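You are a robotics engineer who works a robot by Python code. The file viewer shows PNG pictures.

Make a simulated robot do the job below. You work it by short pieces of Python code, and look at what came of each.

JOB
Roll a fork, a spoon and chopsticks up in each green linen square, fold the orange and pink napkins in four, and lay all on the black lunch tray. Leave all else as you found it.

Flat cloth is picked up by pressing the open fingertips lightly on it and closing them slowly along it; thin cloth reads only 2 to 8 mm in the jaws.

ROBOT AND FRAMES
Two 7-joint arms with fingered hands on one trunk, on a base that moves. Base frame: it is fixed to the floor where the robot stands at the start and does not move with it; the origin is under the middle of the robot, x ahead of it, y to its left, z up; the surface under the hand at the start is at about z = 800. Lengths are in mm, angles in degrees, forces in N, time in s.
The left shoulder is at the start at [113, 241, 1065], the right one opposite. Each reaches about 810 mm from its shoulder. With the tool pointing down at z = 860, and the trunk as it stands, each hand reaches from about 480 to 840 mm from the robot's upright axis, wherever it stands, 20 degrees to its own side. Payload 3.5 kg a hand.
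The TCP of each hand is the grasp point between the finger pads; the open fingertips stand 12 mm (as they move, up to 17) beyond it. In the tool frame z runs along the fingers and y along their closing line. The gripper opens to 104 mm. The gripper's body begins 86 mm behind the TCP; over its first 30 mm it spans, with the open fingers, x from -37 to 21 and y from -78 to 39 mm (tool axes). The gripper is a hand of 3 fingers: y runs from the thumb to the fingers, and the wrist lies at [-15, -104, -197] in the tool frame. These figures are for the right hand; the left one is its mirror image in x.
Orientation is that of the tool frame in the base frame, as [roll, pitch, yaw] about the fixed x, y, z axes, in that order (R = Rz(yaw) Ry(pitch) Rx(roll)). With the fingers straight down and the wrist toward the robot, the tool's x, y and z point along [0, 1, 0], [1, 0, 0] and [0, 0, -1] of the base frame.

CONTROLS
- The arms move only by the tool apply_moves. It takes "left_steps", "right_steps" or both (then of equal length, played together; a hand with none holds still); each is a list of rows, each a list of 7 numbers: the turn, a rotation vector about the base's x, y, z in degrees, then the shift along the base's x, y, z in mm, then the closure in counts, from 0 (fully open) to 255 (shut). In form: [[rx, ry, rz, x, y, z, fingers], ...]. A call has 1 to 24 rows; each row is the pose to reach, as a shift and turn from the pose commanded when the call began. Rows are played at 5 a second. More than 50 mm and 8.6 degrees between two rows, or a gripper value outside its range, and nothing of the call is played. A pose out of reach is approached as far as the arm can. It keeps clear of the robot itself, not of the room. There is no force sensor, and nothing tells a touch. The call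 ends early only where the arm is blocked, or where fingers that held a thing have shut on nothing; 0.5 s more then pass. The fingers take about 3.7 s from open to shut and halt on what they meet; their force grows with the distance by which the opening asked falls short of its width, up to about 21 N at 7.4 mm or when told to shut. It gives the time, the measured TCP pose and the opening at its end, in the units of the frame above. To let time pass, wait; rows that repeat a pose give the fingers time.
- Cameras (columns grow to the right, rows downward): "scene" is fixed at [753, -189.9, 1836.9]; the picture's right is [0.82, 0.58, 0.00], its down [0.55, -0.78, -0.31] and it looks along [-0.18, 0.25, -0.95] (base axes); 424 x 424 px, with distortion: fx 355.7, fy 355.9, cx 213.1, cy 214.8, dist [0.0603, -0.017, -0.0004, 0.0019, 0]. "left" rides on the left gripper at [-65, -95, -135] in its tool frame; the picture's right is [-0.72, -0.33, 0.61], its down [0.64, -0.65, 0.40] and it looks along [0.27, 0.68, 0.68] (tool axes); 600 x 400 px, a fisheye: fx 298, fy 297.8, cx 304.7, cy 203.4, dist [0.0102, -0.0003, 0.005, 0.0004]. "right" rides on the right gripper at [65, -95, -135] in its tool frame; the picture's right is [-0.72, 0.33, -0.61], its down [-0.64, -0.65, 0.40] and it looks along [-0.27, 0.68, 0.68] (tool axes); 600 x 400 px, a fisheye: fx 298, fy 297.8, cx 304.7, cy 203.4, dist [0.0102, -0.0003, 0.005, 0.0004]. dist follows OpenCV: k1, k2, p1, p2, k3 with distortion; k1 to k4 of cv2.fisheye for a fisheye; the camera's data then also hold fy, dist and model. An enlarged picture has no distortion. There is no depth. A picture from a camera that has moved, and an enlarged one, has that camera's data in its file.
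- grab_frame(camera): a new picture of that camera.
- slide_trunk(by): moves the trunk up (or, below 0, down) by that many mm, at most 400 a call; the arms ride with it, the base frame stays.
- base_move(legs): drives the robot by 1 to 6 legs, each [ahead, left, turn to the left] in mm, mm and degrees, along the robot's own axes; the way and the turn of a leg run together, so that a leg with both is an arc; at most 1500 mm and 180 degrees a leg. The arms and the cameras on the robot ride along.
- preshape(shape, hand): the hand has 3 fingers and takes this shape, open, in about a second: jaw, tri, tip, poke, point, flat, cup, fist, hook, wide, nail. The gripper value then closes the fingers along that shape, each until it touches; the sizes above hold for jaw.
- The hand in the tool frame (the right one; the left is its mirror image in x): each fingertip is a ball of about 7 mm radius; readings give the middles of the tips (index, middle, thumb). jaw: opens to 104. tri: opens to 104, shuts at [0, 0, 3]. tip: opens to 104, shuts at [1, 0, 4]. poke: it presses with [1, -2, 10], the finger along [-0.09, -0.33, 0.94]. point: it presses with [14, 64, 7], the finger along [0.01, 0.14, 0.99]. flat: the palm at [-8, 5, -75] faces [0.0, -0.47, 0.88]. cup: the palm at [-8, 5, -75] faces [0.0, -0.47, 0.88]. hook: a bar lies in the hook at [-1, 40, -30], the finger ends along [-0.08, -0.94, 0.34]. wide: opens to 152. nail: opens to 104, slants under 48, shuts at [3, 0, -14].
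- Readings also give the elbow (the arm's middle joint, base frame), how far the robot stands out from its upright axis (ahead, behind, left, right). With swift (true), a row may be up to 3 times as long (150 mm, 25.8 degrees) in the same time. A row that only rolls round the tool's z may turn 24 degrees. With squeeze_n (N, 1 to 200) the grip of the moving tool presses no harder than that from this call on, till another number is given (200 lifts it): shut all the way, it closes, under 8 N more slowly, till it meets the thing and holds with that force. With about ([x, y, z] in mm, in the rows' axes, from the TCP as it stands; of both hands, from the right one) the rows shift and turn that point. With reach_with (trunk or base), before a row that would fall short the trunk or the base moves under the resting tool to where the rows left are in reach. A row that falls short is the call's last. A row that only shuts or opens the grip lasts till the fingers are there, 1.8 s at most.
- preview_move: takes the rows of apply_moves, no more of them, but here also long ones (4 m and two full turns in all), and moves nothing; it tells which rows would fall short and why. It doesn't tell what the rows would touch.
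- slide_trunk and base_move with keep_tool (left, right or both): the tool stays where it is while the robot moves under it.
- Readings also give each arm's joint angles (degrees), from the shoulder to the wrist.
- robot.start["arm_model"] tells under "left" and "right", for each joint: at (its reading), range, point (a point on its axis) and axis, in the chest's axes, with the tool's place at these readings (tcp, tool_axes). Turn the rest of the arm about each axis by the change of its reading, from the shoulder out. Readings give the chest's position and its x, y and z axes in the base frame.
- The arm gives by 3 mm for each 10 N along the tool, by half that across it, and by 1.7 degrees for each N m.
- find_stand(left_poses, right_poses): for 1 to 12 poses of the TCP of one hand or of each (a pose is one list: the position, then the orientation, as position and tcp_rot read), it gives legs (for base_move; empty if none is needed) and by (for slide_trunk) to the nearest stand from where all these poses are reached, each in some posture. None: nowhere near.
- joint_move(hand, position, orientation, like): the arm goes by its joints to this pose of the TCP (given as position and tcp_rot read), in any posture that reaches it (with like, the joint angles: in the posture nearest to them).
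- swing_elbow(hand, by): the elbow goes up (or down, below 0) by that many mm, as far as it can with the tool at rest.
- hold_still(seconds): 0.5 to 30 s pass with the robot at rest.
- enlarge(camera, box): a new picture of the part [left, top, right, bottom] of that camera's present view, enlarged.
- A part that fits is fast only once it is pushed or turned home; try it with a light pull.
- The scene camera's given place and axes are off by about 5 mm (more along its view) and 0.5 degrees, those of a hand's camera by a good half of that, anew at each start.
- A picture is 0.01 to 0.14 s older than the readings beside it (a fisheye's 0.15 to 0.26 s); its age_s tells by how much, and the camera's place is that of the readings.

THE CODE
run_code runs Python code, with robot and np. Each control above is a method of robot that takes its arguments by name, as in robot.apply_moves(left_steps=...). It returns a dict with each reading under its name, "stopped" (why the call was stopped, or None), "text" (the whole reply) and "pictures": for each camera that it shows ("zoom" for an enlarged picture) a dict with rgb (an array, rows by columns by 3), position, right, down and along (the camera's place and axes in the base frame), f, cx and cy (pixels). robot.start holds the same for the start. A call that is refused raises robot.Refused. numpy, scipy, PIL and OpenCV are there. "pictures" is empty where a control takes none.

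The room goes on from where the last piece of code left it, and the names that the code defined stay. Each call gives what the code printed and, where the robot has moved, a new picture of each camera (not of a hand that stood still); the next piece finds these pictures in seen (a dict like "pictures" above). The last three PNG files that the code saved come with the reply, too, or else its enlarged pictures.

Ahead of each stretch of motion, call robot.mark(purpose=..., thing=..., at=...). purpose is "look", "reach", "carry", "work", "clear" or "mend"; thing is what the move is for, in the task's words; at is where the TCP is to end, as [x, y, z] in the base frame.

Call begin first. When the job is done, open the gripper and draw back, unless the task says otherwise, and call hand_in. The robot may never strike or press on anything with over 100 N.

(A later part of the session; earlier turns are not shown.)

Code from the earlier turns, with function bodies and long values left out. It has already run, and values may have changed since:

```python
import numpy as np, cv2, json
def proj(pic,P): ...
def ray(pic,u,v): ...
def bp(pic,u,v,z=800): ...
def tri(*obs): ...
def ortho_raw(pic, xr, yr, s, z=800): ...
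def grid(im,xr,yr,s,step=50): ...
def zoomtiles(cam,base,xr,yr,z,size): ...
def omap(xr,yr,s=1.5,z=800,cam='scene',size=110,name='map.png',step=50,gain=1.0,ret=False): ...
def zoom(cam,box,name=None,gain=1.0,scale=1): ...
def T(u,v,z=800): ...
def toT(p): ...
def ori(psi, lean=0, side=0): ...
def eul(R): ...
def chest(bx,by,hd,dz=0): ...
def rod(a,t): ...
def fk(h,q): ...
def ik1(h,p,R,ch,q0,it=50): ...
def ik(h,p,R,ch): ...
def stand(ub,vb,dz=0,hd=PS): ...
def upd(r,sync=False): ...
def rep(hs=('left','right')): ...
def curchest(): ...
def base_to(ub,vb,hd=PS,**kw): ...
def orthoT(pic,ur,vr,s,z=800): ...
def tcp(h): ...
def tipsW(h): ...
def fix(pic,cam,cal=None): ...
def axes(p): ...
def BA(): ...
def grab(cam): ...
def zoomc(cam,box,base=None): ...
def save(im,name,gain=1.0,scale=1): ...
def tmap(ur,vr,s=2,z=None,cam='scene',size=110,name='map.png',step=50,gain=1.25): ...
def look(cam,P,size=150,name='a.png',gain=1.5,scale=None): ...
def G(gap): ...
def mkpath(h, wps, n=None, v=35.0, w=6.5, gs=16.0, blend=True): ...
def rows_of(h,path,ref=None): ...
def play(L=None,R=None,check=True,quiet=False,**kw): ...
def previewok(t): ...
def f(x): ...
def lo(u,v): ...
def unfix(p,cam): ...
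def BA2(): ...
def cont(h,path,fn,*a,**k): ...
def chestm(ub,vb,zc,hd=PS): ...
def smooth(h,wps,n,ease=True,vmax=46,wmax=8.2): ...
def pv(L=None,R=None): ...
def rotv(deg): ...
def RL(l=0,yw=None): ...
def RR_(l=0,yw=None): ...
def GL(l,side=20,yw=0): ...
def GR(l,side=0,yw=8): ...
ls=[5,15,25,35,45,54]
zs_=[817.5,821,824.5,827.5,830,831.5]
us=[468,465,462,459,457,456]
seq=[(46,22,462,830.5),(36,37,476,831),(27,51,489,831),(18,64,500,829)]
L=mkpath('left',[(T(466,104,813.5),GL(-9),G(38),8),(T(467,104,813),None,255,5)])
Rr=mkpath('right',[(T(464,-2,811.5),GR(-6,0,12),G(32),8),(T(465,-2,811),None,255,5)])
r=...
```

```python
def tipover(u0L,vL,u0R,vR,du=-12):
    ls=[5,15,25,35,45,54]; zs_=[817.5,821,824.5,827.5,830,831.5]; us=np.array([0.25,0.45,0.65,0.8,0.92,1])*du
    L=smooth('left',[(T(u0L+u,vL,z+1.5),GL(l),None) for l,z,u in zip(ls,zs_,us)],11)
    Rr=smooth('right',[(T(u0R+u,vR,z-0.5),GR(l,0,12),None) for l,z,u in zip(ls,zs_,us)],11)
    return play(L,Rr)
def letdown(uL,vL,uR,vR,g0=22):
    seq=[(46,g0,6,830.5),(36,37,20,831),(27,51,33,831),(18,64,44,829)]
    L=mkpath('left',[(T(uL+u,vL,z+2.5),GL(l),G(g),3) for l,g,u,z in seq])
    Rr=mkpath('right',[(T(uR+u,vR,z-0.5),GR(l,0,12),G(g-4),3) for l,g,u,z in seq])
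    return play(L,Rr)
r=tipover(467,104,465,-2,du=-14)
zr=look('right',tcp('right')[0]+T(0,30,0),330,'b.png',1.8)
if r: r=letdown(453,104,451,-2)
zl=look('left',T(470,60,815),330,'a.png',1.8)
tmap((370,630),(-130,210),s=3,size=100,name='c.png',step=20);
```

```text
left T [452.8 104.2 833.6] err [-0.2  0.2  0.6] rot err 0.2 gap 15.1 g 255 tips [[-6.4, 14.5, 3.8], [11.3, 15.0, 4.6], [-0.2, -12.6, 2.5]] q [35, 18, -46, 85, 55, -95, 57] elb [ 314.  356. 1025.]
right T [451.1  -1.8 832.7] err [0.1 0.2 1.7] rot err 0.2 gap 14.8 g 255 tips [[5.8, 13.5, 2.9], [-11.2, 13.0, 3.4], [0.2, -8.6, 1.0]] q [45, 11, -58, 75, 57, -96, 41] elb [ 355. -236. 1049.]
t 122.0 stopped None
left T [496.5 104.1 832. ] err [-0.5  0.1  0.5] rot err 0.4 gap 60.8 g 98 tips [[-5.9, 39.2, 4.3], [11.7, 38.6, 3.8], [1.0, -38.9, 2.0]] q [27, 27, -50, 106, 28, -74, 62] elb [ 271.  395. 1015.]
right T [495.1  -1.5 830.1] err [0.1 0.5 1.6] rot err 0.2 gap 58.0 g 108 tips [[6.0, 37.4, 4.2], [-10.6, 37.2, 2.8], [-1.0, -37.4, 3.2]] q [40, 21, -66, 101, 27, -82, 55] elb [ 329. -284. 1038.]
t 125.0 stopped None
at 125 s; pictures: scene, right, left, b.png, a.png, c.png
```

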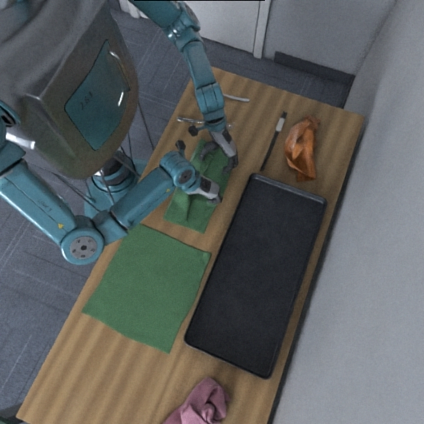

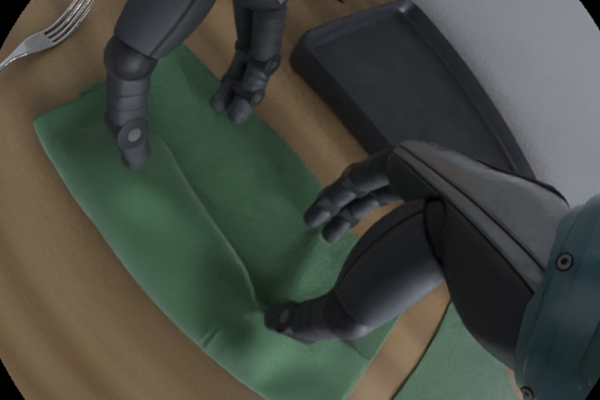

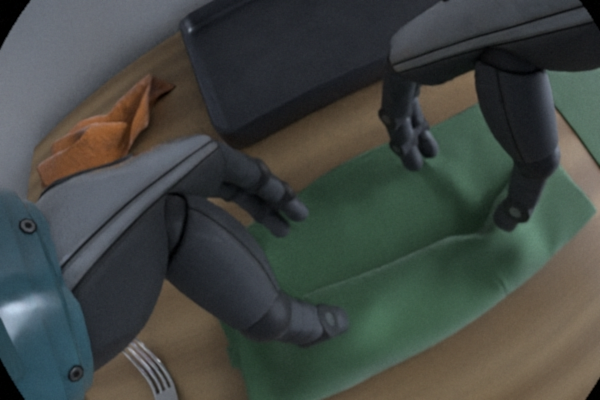

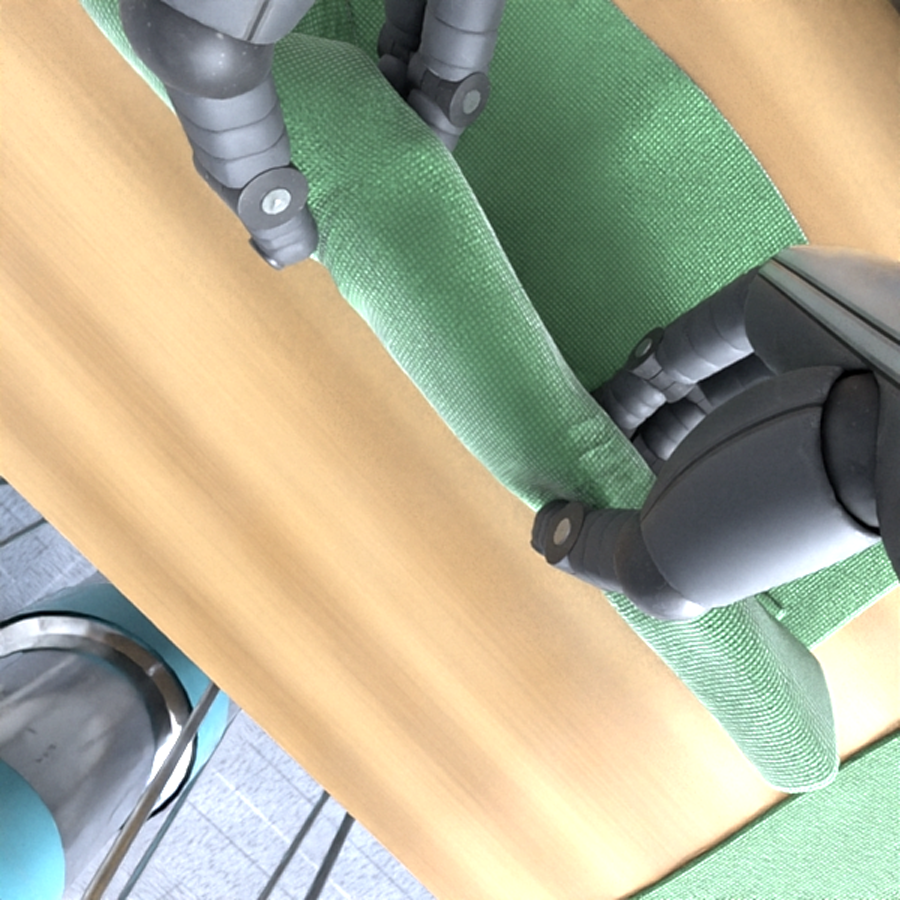

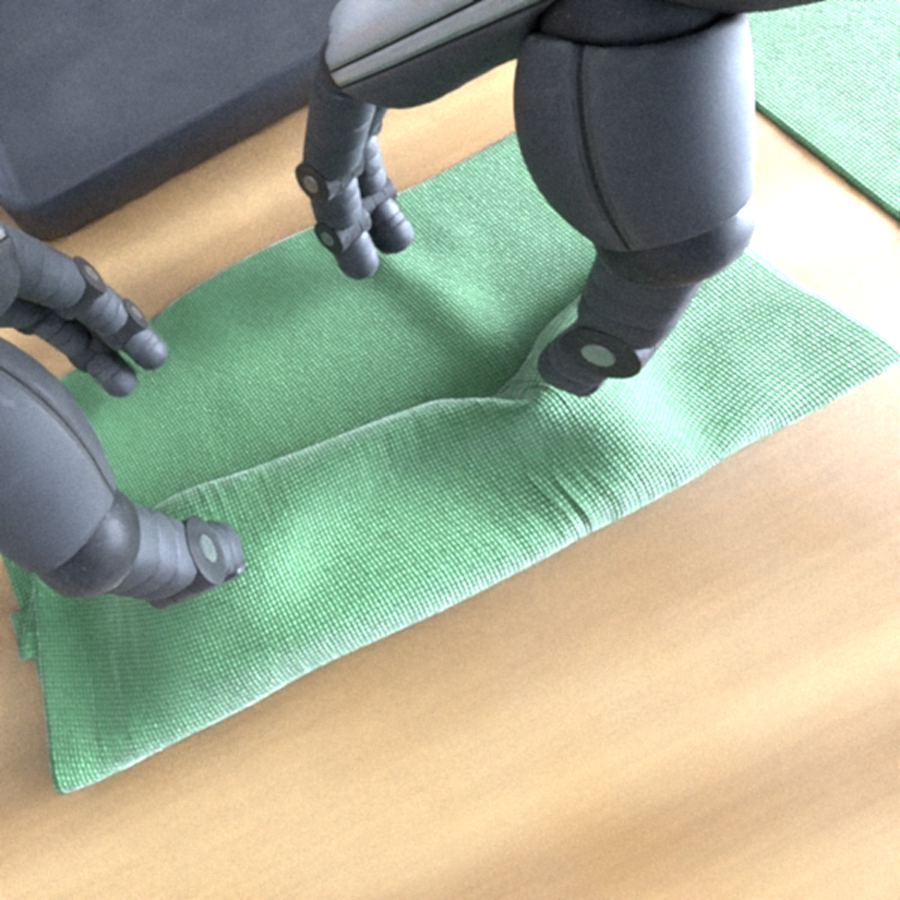

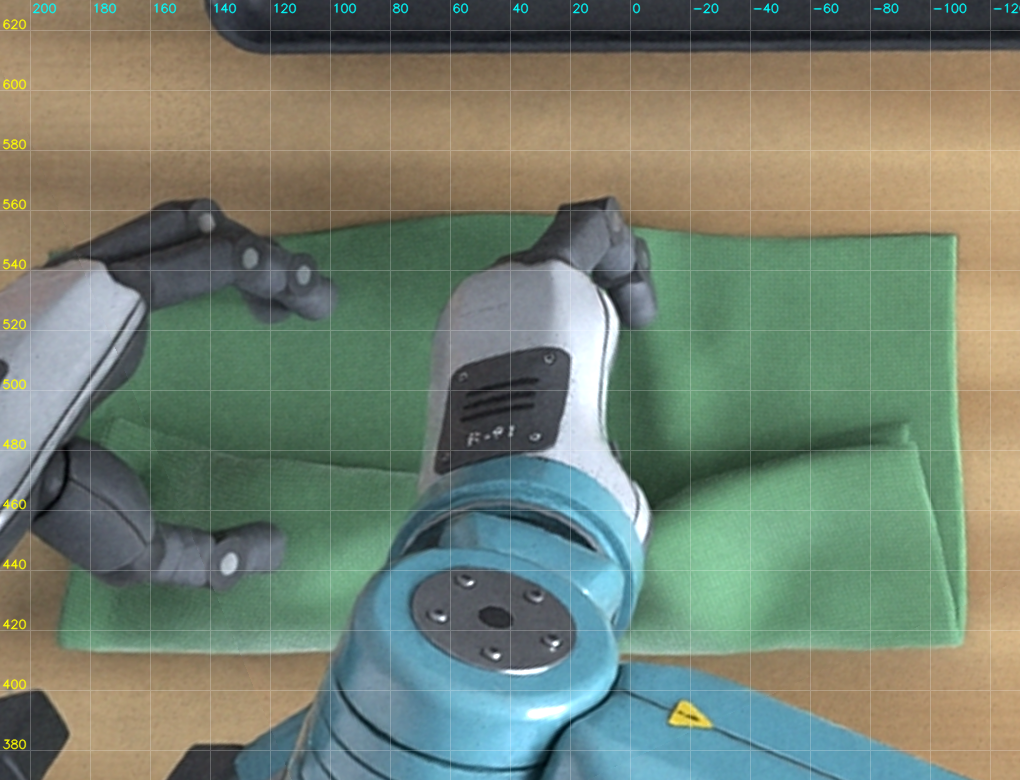

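```python
robot.mark(purpose='reach',thing='rolled edge of the green linen',at=T(426,170,811).tolist())
L=smooth('left',[(T(480,120,848),GL(10,12),G(54)),(T(430,168,838),RL(-6,8),G(32)),(T(426,170,822),RL(-7,8),G(32))],10)
Rr=smooth('right',[(T(478,-25,846),GR(10,0,12),G(52)),(T(430,-84,838),RR_(-6,8),G(32)),(T(426,-86,822),RR_(-7,8),G(32))],10)
r=play(L,Rr)
tmap((370,630),(-130,210),s=3,size=100,name='c.png',step=20);
zl=look('left',T(440,120,810),300,'a.png',1.8); zr=look('right',T(440,-40,810),300,'b.png',1.8)
```

```text
left T [425.1 169.9 821.9] err [-0.9 -0.1 -0.1] rot err 0.3 gap 31.7 g 177 tips [[-6.4, 23.3, 4.1], [10.6, 22.8, 3.5], [0.1, -22.4, 2.8]] q [12, 41, -65, 126, -17, -73, 68] elb [ 195.  457. 1026.]
right T [425.4 -86.  822.8] err [-0.6  0.   0.8] rot err 0.2 gap 32.8 g 177 tips [[5.7, 23.2, 3.6], [-11.8, 22.4, 3.9], [0.4, -23.2, 2.5]] q [21, 42, -74, 126, -16, -75, 75] elb [ 224. -382. 1038.]
t 127.6 stopped None
at 128 s; pictures: scene, right, left, c.png, a.png, b.png
```

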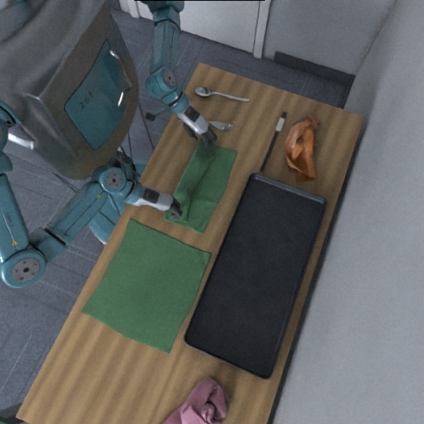

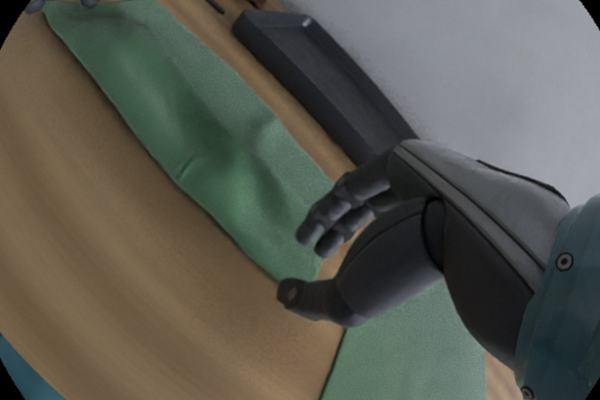

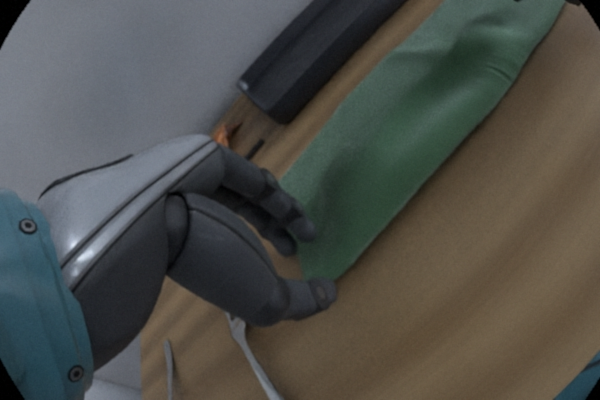

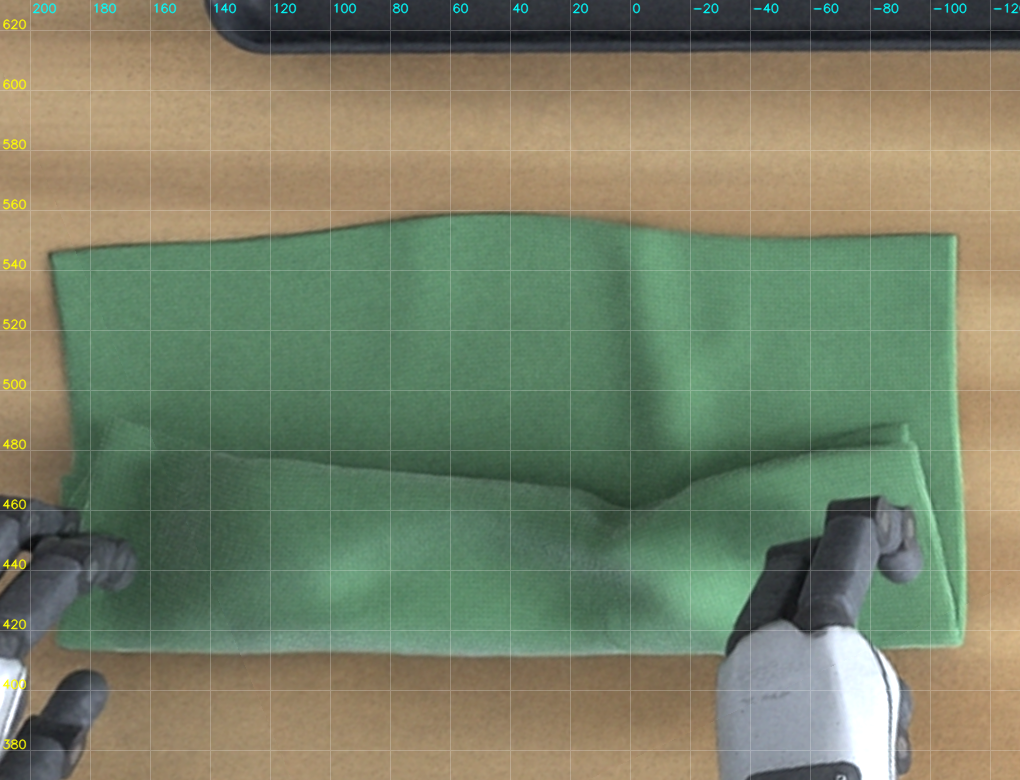

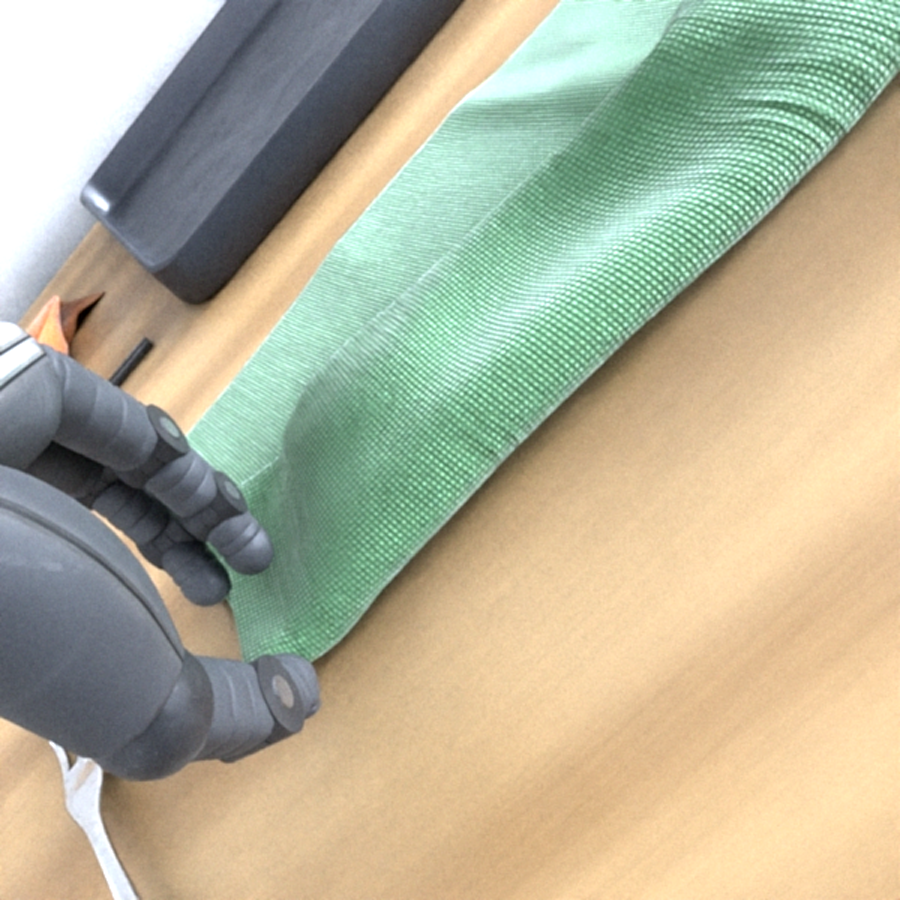

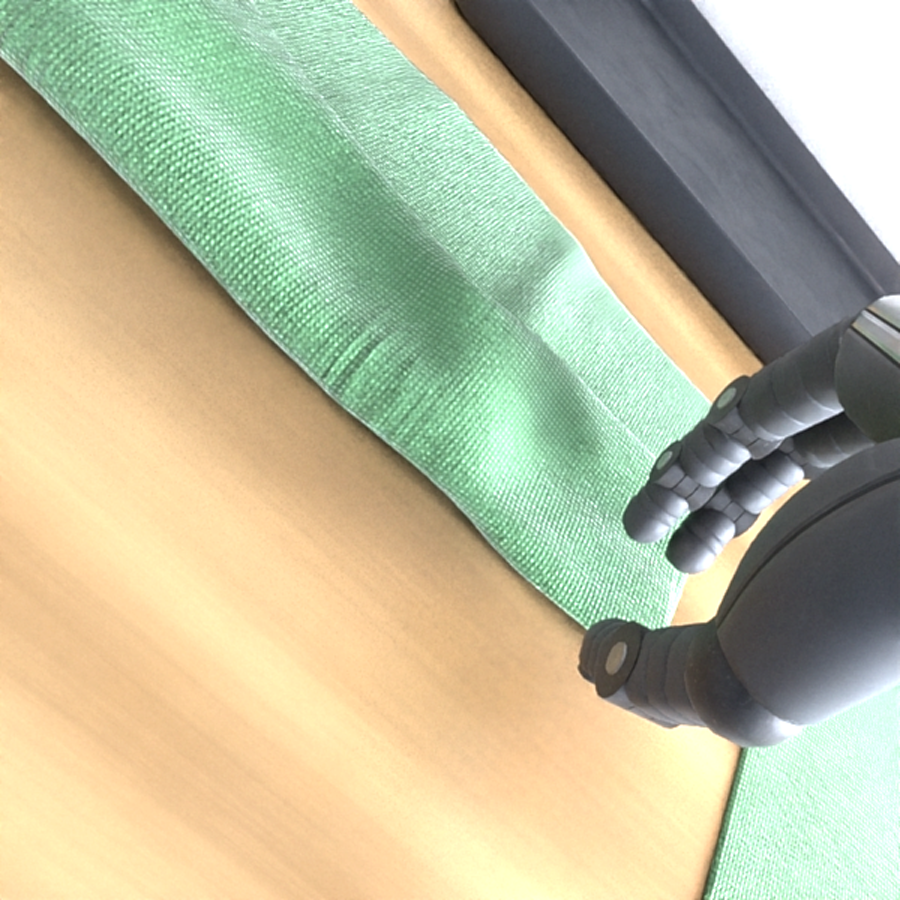

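```python
r=play(mkpath('left',[(T(426,166,809.5),RL(-5,8),None,3)]),mkpath('right',[(T(426,-84,809),RR_(-5,8),None,3)]))
robot.mark(purpose='work',thing='rolled edge of the green linen',at=T(520,166,828).tolist())
if r: r=play(mkpath('left',[(None,RL(-7,8),255,9),(None,None,255,1)]),mkpath('right',[(None,RR_(-7,8),255,9),(None,None,255,1)]),squeeze_n=18)
if r: r=play(smooth('left',[(T(430,167,828),RL(2,8),None),(T(448,168,848),RL(16,7),None)],6),smooth('right',[(T(430,-85,828),RR_(2,8),None),(T(448,-86,847),RR_(16,7),None)],6))
tmap((370,630),(-130,210),s=3,size=100,name='c.png',step=20);
zl=look('left',T(450,120,820),330,'a.png',1.8); zr=look('right',T(450,-40,820),330,'b.png',1.8)
```

```text
left T [425.3 165.7 814.1] err [-0.7 -0.3  4.6] rot err 0.2 gap 34.2 g 177 tips [[-6.4, 23.3, 4.1], [10.6, 22.8, 3.5], [2.0, -23.3, 2.2]] q [13, 40, -65, 124, -14, -72, 67] elb [ 199.  452. 1023.]
right T [425.3 -84.  813.4] err [-0.7 -0.   4.4] rot err 0.3 gap 33.5 g 177 tips [[5.7, 23.2, 3.6], [-11.8, 22.4, 3.9], [-0.8, -22.6, 2.2]] q [22, 41, -74, 124, -13, -74, 74] elb [ 227. -379. 1036.]
t 128.7 stopped None
left T [425.2 166.2 811.4] err [-0.8  0.2  1.9] rot err 0.2 gap 5.4 g 255 tips [[-6.7, 9.2, 3.5], [10.1, 4.9, 2.0], [-1.0, -4.8, 0.9]] q [12, 40, -65, 124, -18, -71, 68] elb [ 192.  452. 1022.]
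right T [426.3 -84.  811.3] err [ 0.3 -0.   2.3] rot err 0.4 gap 6.5 g 255 tips [[6.5, 8.0, 2.0], [-10.1, 5.2, 0.8], [-0.4, -0.1, -1.3]] q [20, 41, -75, 124, -18, -74, 75] elb [ 222. -378. 1034.]
t 131.3 stopped None
STOP t: 133.0
left_position: [397.2, 260.7, 845.7]
left_tcp_rot: [-165.9, 1.6, 95.7]
left_finger_gap: 1.8
left_shape: jaw
left_fingertips: [[-7.4, 9.2, 4.8], [10.5, 4.4, 1.4], [-0.9, -3.2, 1.7]]
left_joint angles: [26.2, 36.0, -57.0, 122.2, 19.6, -86.6, 56.8]
left_elbow: [157.0, 484.0, 1034.0]
right_position: [452.9, 12.9, 846.2]
right_tcp_rot: [-165.8, -1.6, 109.5]
right_finger_gap: 0.0
right_shape: jaw
right_fingertips: [[6.2, 4.4, 3.7], [-11.7, 2.7, 3.1], [-0.6, -4.3, 2.7]]
right_joint angles: [32.8, 38.5, -64.7, 122.0, 22.3, -84.5, 62.6]
right_elbow: [352.0, -299.0, 1052.0]
left joints allow a turn about the tool's z of: [230.0, -40.0]
right joints allow a turn about the tool's z of: [40.0, -230.0]
trunk travel left (down, up): [-364.0, 390.0]
robot x, y, heading: [85.0, 61.2, 12.7]
stands out: [410.0, 240.0, 470.0, 480.0]
chest position: [117.6, 67.3, 1269.9]
chest axes: [[0.9728, 0.2165
left T [444.5 167.8 845.7] err [-3.5 -0.2 -2.3] rot err 1.8 gap 1.8 g 255 tips [[-7.4, 9.2, 4.8], [10.5, 4.4, 1.4], [-0.9, -3.2, 1.7]] q [26, 36, -57, 122, 20, -87, 57] elb [ 259.  438. 1034.]
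right T [444.8 -86.2 846.2] err [-3.2 -0.2 -0.8] rot err 1.7 gap 0.0 g 255 tips [[6.2, 4.4, 3.7], [-11.7, 2.7, 3.1], [-0.6, -4.3, 2.7]] q [33, 38, -65, 122, 22, -84, 63] elb [ 278. -369. 1052.]
t 133.0 stopped stopped in row 6 (right hand): the held thing left the tool; the commanded pose is now the measured one
at 133 s; pictures: scene, right, left, c.png, a.png, b.png
```

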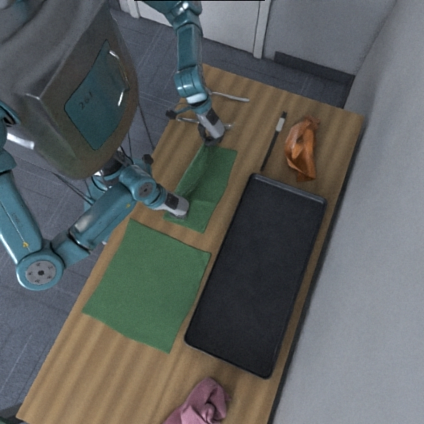

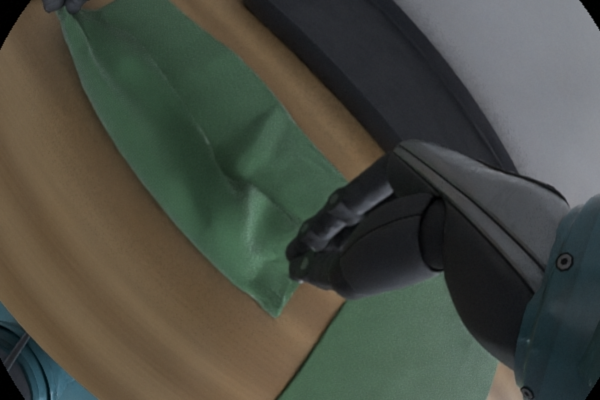

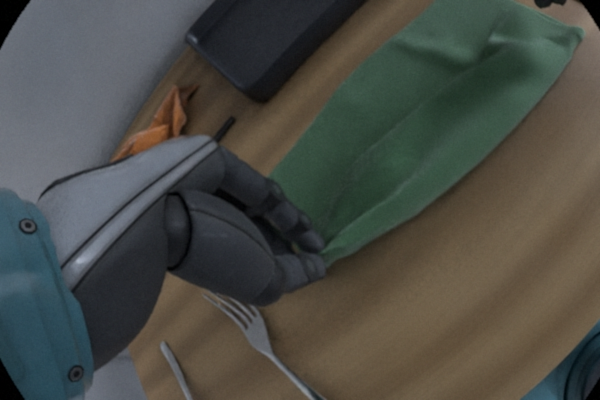

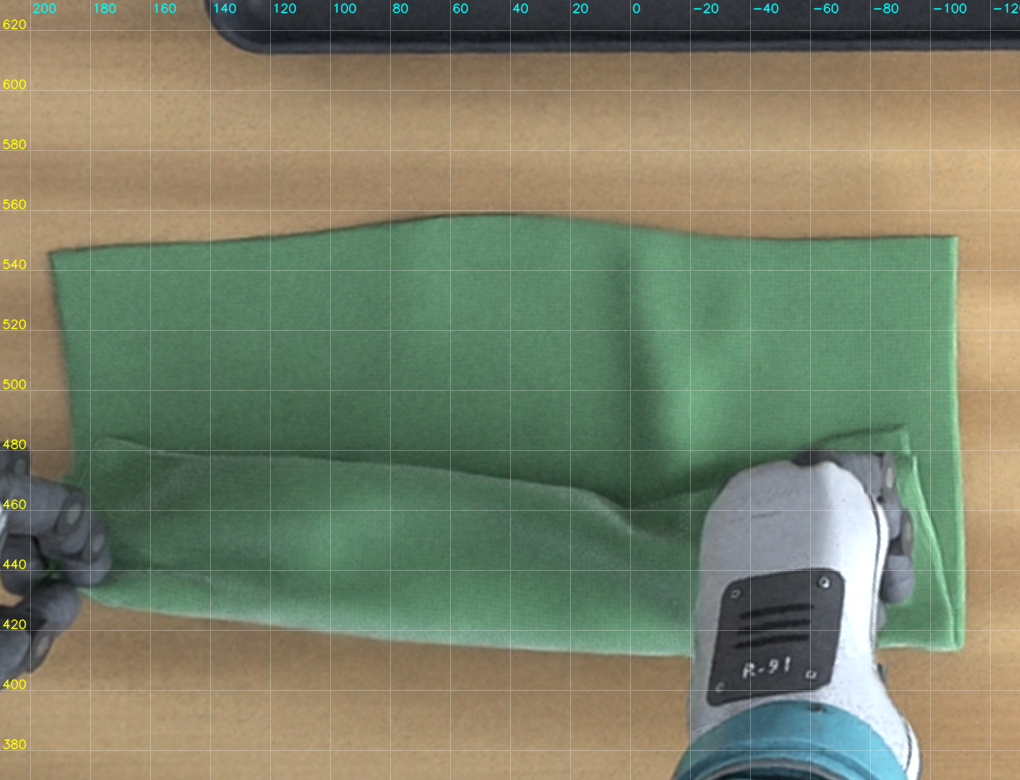

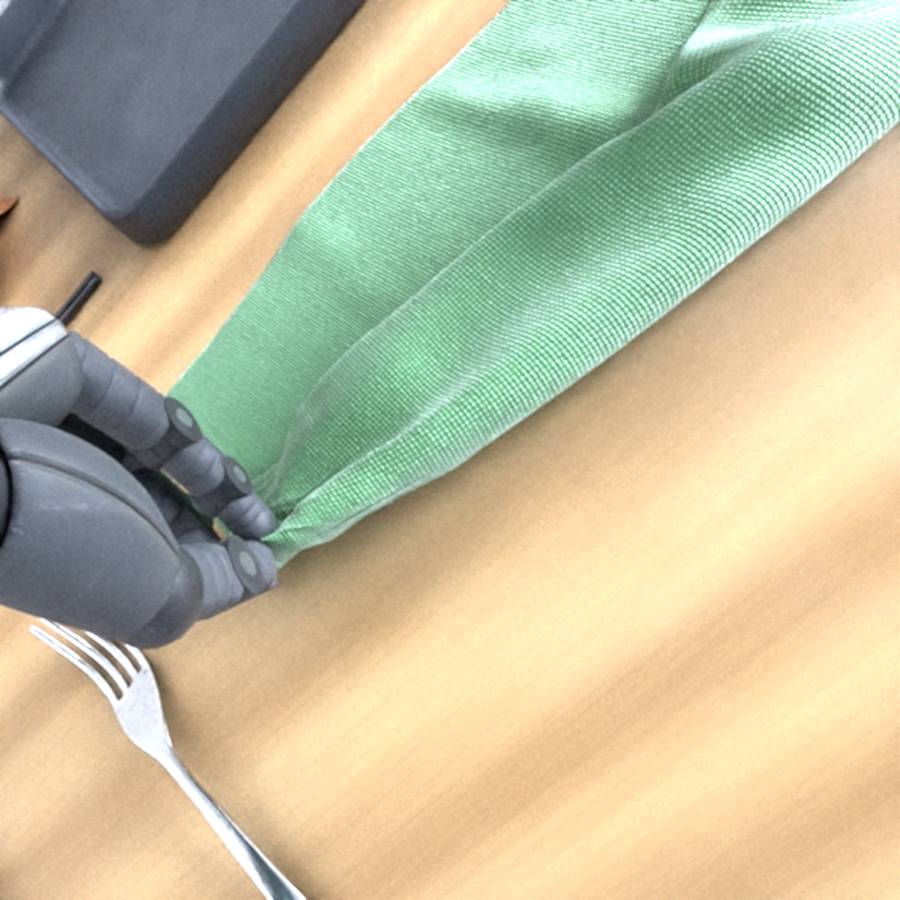

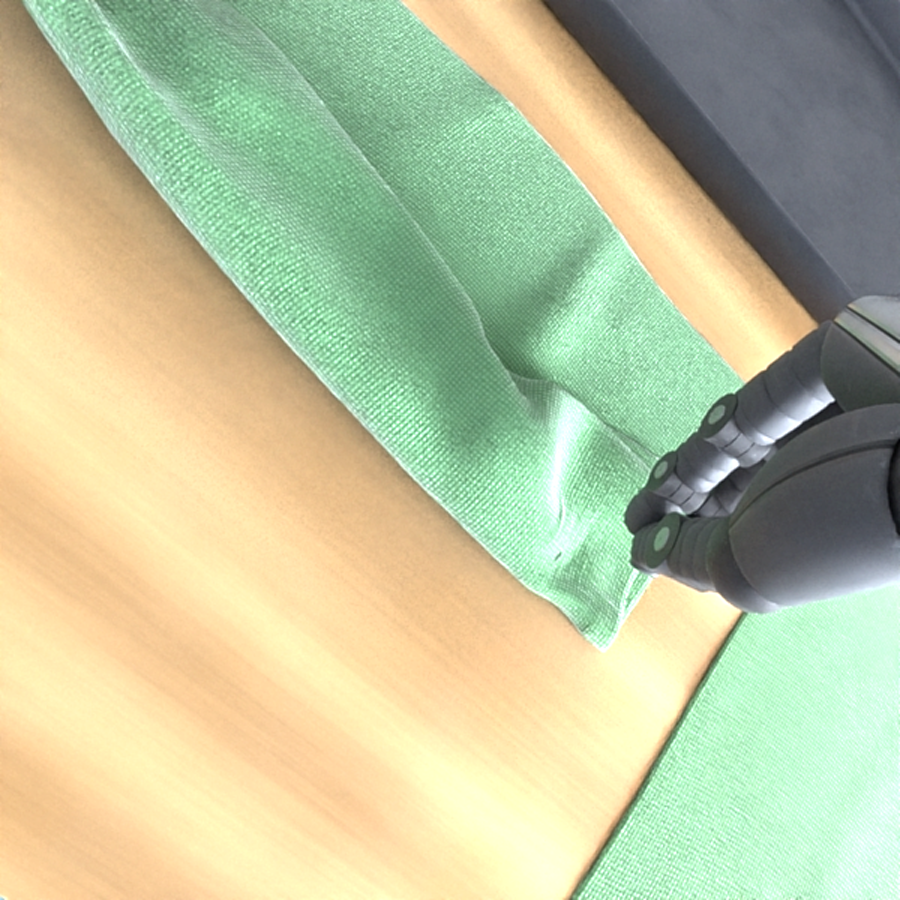

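```python
robot.mark(purpose='mend',thing='rolled edge of the green linen',at=T(431,-80,808).tolist())
Rr=smooth('right',[(T(432,-80,830),RR_(2,8),G(38)),(T(431,-80,820),RR_(-1.5,8),G(38))],7)
Rr=cont('right',Rr,mkpath,[(T(431,-80,808.5),None,None,3)])
r=play(None,Rr)
if r: r=play(None,mkpath('right',[(None,None,G(14),8)]))
zr=look('right',tcp('right')[0],200,'b.png',1.8)
```

```text
right T [431.4 -79.6 812.2] err [0.4 0.4 3.7] rot err 0.2 gap 39.2 g 162 tips [[6.1, 25.8, 4.0], [-10.8, 25.2, 3.5], [0.0, -27.3, 2.1]] q [22, 40, -72, 123, -8, -75, 71] elb [ 233. -373. 1034.]
t 135.2 stopped None
right T [431.9 -79.4 810.4] err [0.9 0.6 1.9] rot err 0.3 gap 13.3 g 221 tips [[4.9, 9.9, 2.8], [-10.8, 11.5, 2.2], [0.1, -3.8, -0.1]] q [22, 40, -72, 123, -8, -74, 71] elb [ 232. -373. 1033.]
t 138.1 stopped None
at 139 s; pictures: scene, right, b.png
```

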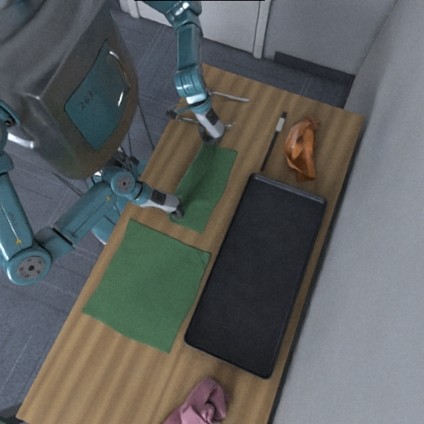

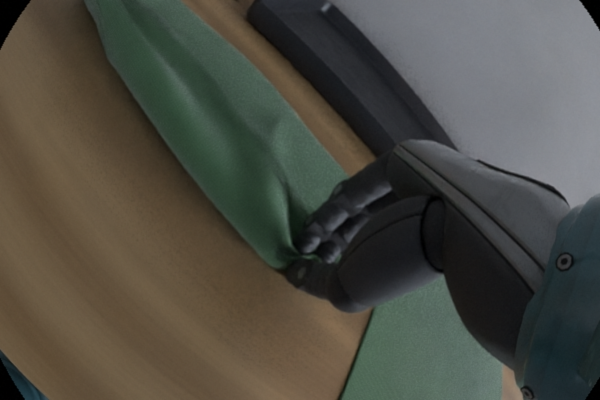

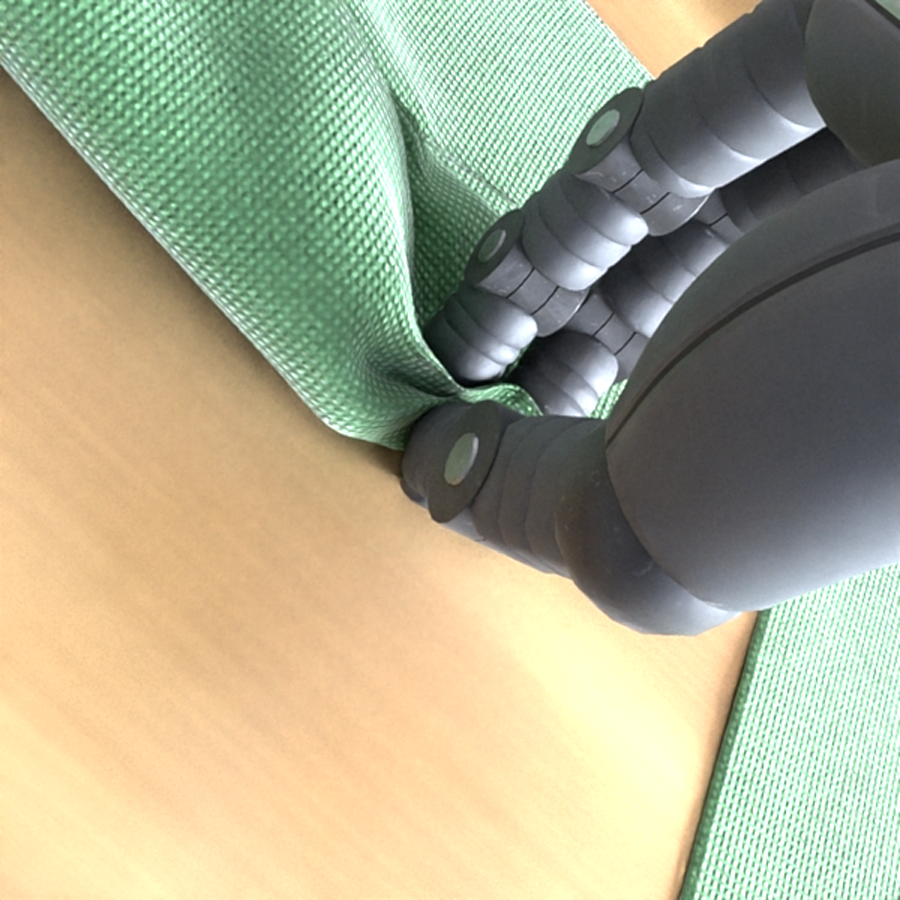

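```python
r=play(None,mkpath('right',[(None,None,255,3),(None,None,255,1)]),squeeze_n=18)
robot.mark(purpose='work',thing='rolled edge of the green linen',at=T(520,166,828).tolist())
if r: r=play(None,smooth('right',[(T(433,-81,828),RR_(4,8),None),(T(445,-83,846),RR_(14,7),None)],5))
if r: r=play(smooth('left',[(T(465,168,858),RL(24,6),None),(T(487,168,858),RL(33,5),None)],6),smooth('right',[(T(463,-84,856),RR_(24,6),None),(T(484,-84,856),RR_(33,5),None)],6))
tmap((370,630),(-130,210),s=3,size=100,name='c.png',step=20);
zl=look('left',T(470,110,820),330,'a.png',1.8); zr=look('right',T(470,-30,820),330,'b.png',1.8)
```

```text
right T [431.8 -79.6 811.1] err [0.8 0.4 2.6] rot err 0.3 gap 6.1 g 255 tips [[6.2, 8.3, 2.7], [-11.5, 8.2, 1.7], [-0.7, -5.1, 0.6]] q [22, 40, -72, 123, -8, -74, 71] elb [ 232. -373. 1033.]
t 139.9 stopped None
right T [445.2 -83.4 845.8] err [ 0.2 -0.4 -0.2] rot err 0.2 gap 5.8 g 255 tips [[6.2, 8.3, 2.7], [-10.4, 7.7, 2.5], [-0.7, -5.1, 0.6]] q [33, 38, -65, 122, 22, -85, 63] elb [ 280. -366. 1051.]
t 141.6 stopped None
left T [486.7 167.7 858.4] err [-0.3 -0.3  0.4] rot err 0.4 gap 0.0 g 255 tips [[-3.7, 9.0, 4.2], [10.5, 4.3, 2.8], [-0.1, -4.4, 1.7]] q [38, 27, -51, 101, 42, -96, 47] elb [ 319.  397. 1046.]
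right T [484.  -84.3 855.9] err [-0.  -0.3 -0.1] rot err 0.1 gap 5.8 g 255 tips [[6.2, 8.3, 2.7], [-10.4, 7.7, 2.5], [-0.7, -5.1, 0.6]] q [43, 30, -59, 101, 46, -92, 52] elb [ 331. -328. 1063.]
t 144.4 stopped None
at 145 s; pictures: scene, right, left, c.png, a.png, b.png
```

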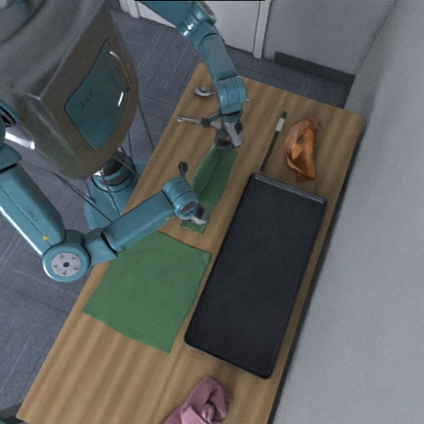

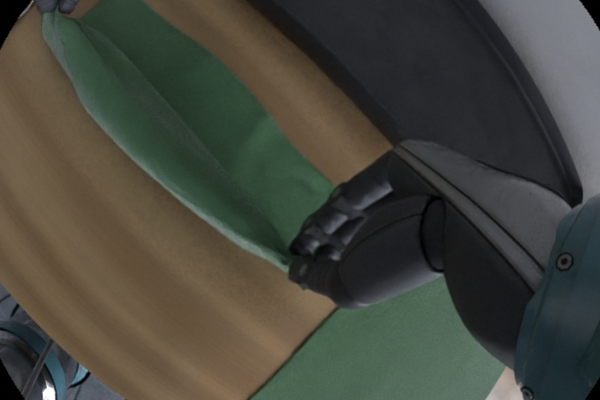

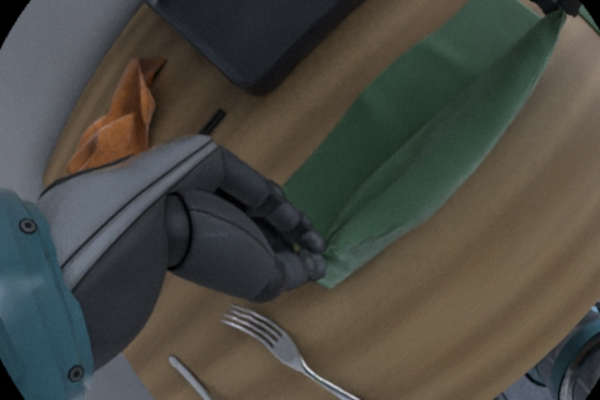

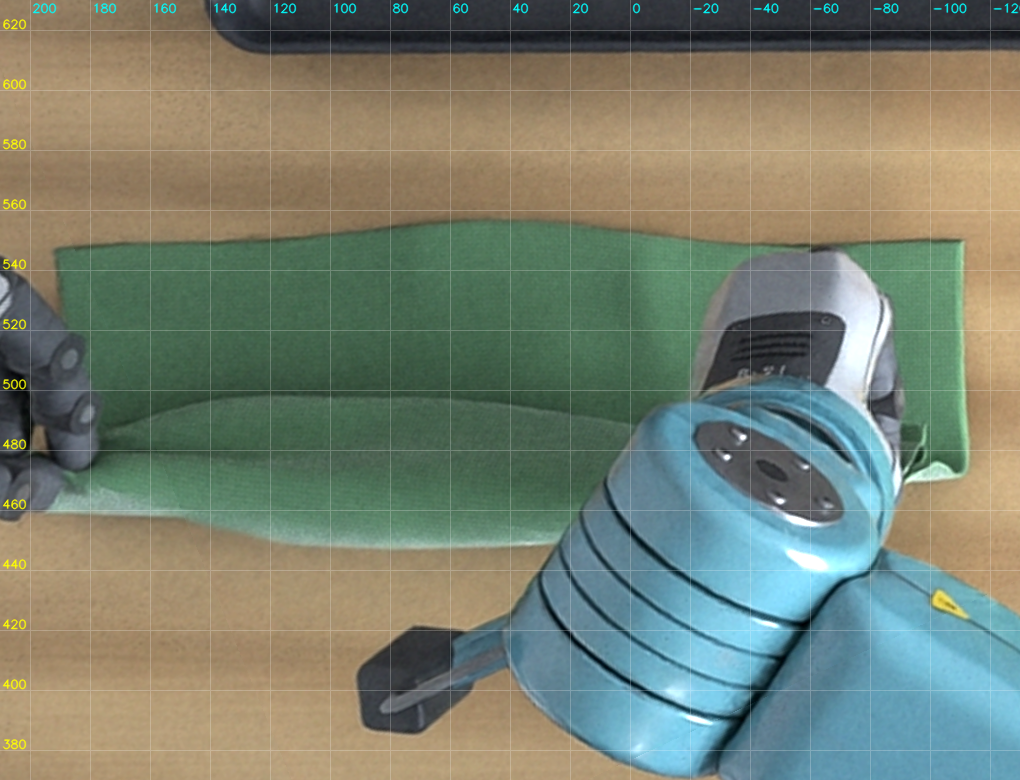

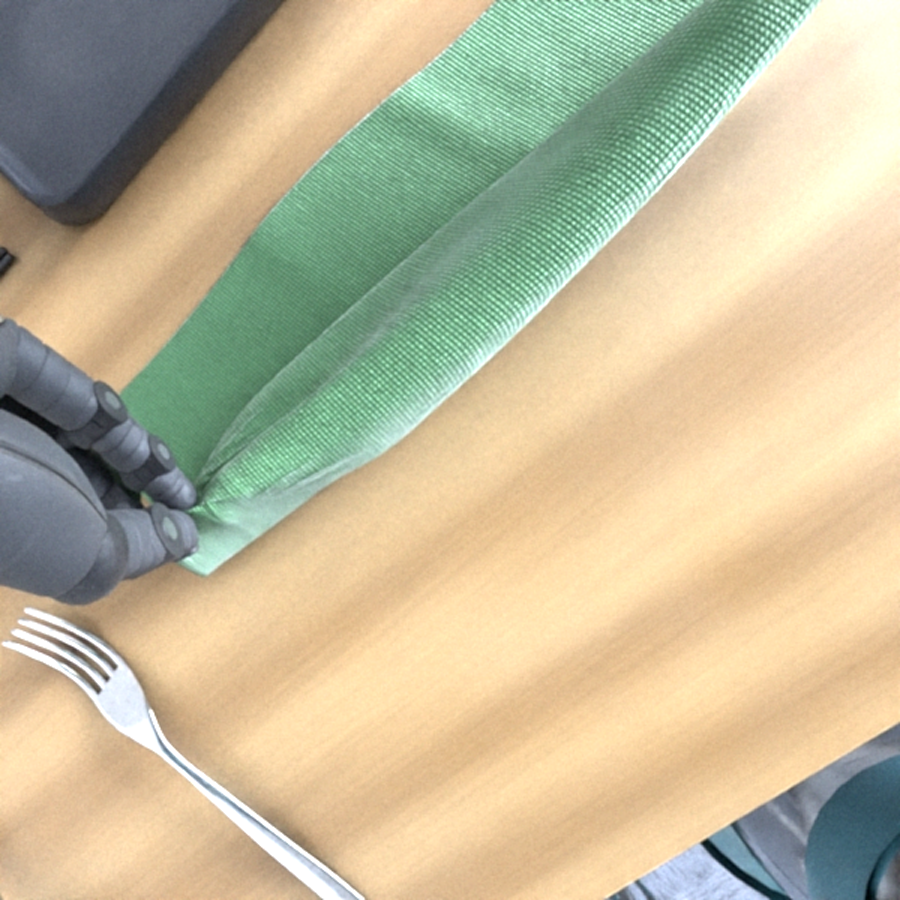

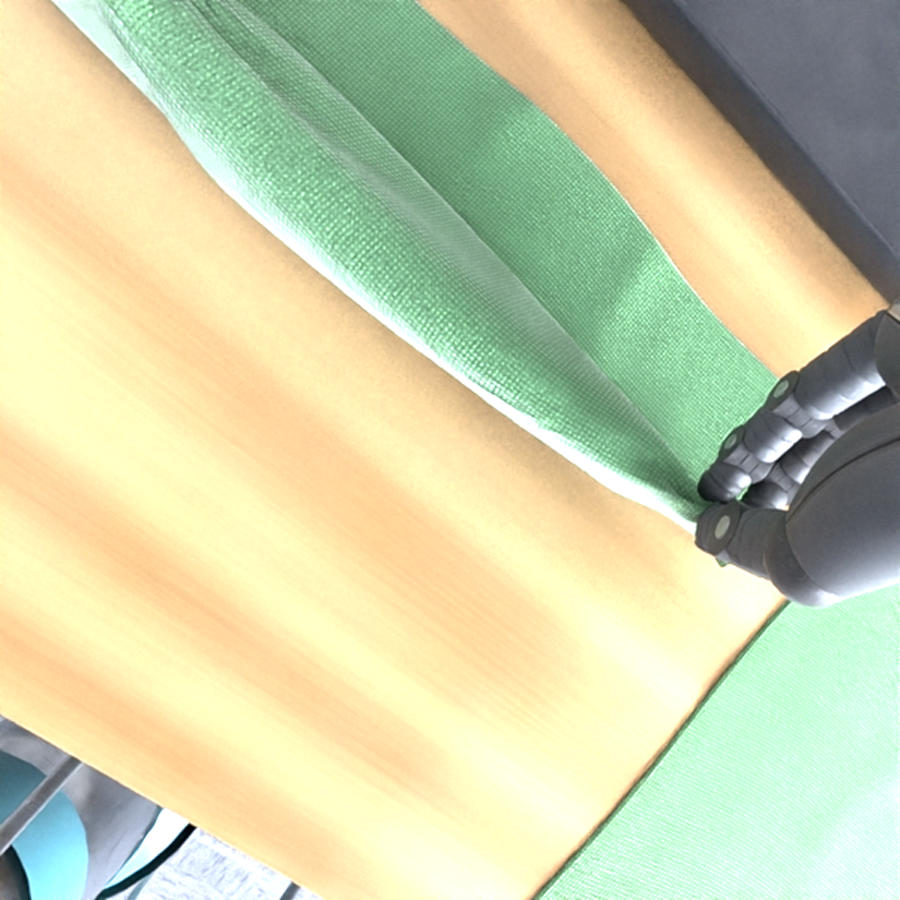

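```python
r=play(smooth('left',[(T(515,167,852),RL(39,5),None),(T(535,167,841),RL(43,5),None)],7),smooth('right',[(T(513,-84,850),RR_(39,5),None),(T(534,-84,839),RR_(43,5),None)],7))
tmap((400,630),(-130,210),s=3,size=100,name='c.png',step=20);
zl=look('left',T(500,110,820),330,'a.png',1.8); zr=look('right',T(500,-30,820),330,'b.png',1.8)
```

```text
left T [534.9 167.3 841.1] err [-0.1  0.3  0.1] rot err 0.3 gap 0.0 g 255 tips [[-7.3, 7.6, 3.7], [10.8, 2.3, 1.6], [-1.9, -3.6, 1.8]] q [48, 18, -51, 73, 48, -95, 35] elb [ 363.  350. 1064.]
right T [533.8 -83.7 839.3] err [-0.2  0.3  0.3] rot err 0.1 gap 5.8 g 255 tips [[6.2, 8.3, 2.7], [-10.4, 7.7, 2.5], [-0.7, -5.1, 0.6]] q [51, 19, -58, 72, 54, -92, 38] elb [ 372. -277. 1077.]
t 146.6 stopped None
at 147 s; pictures: scene, right, left, c.png, a.png, b.png
```

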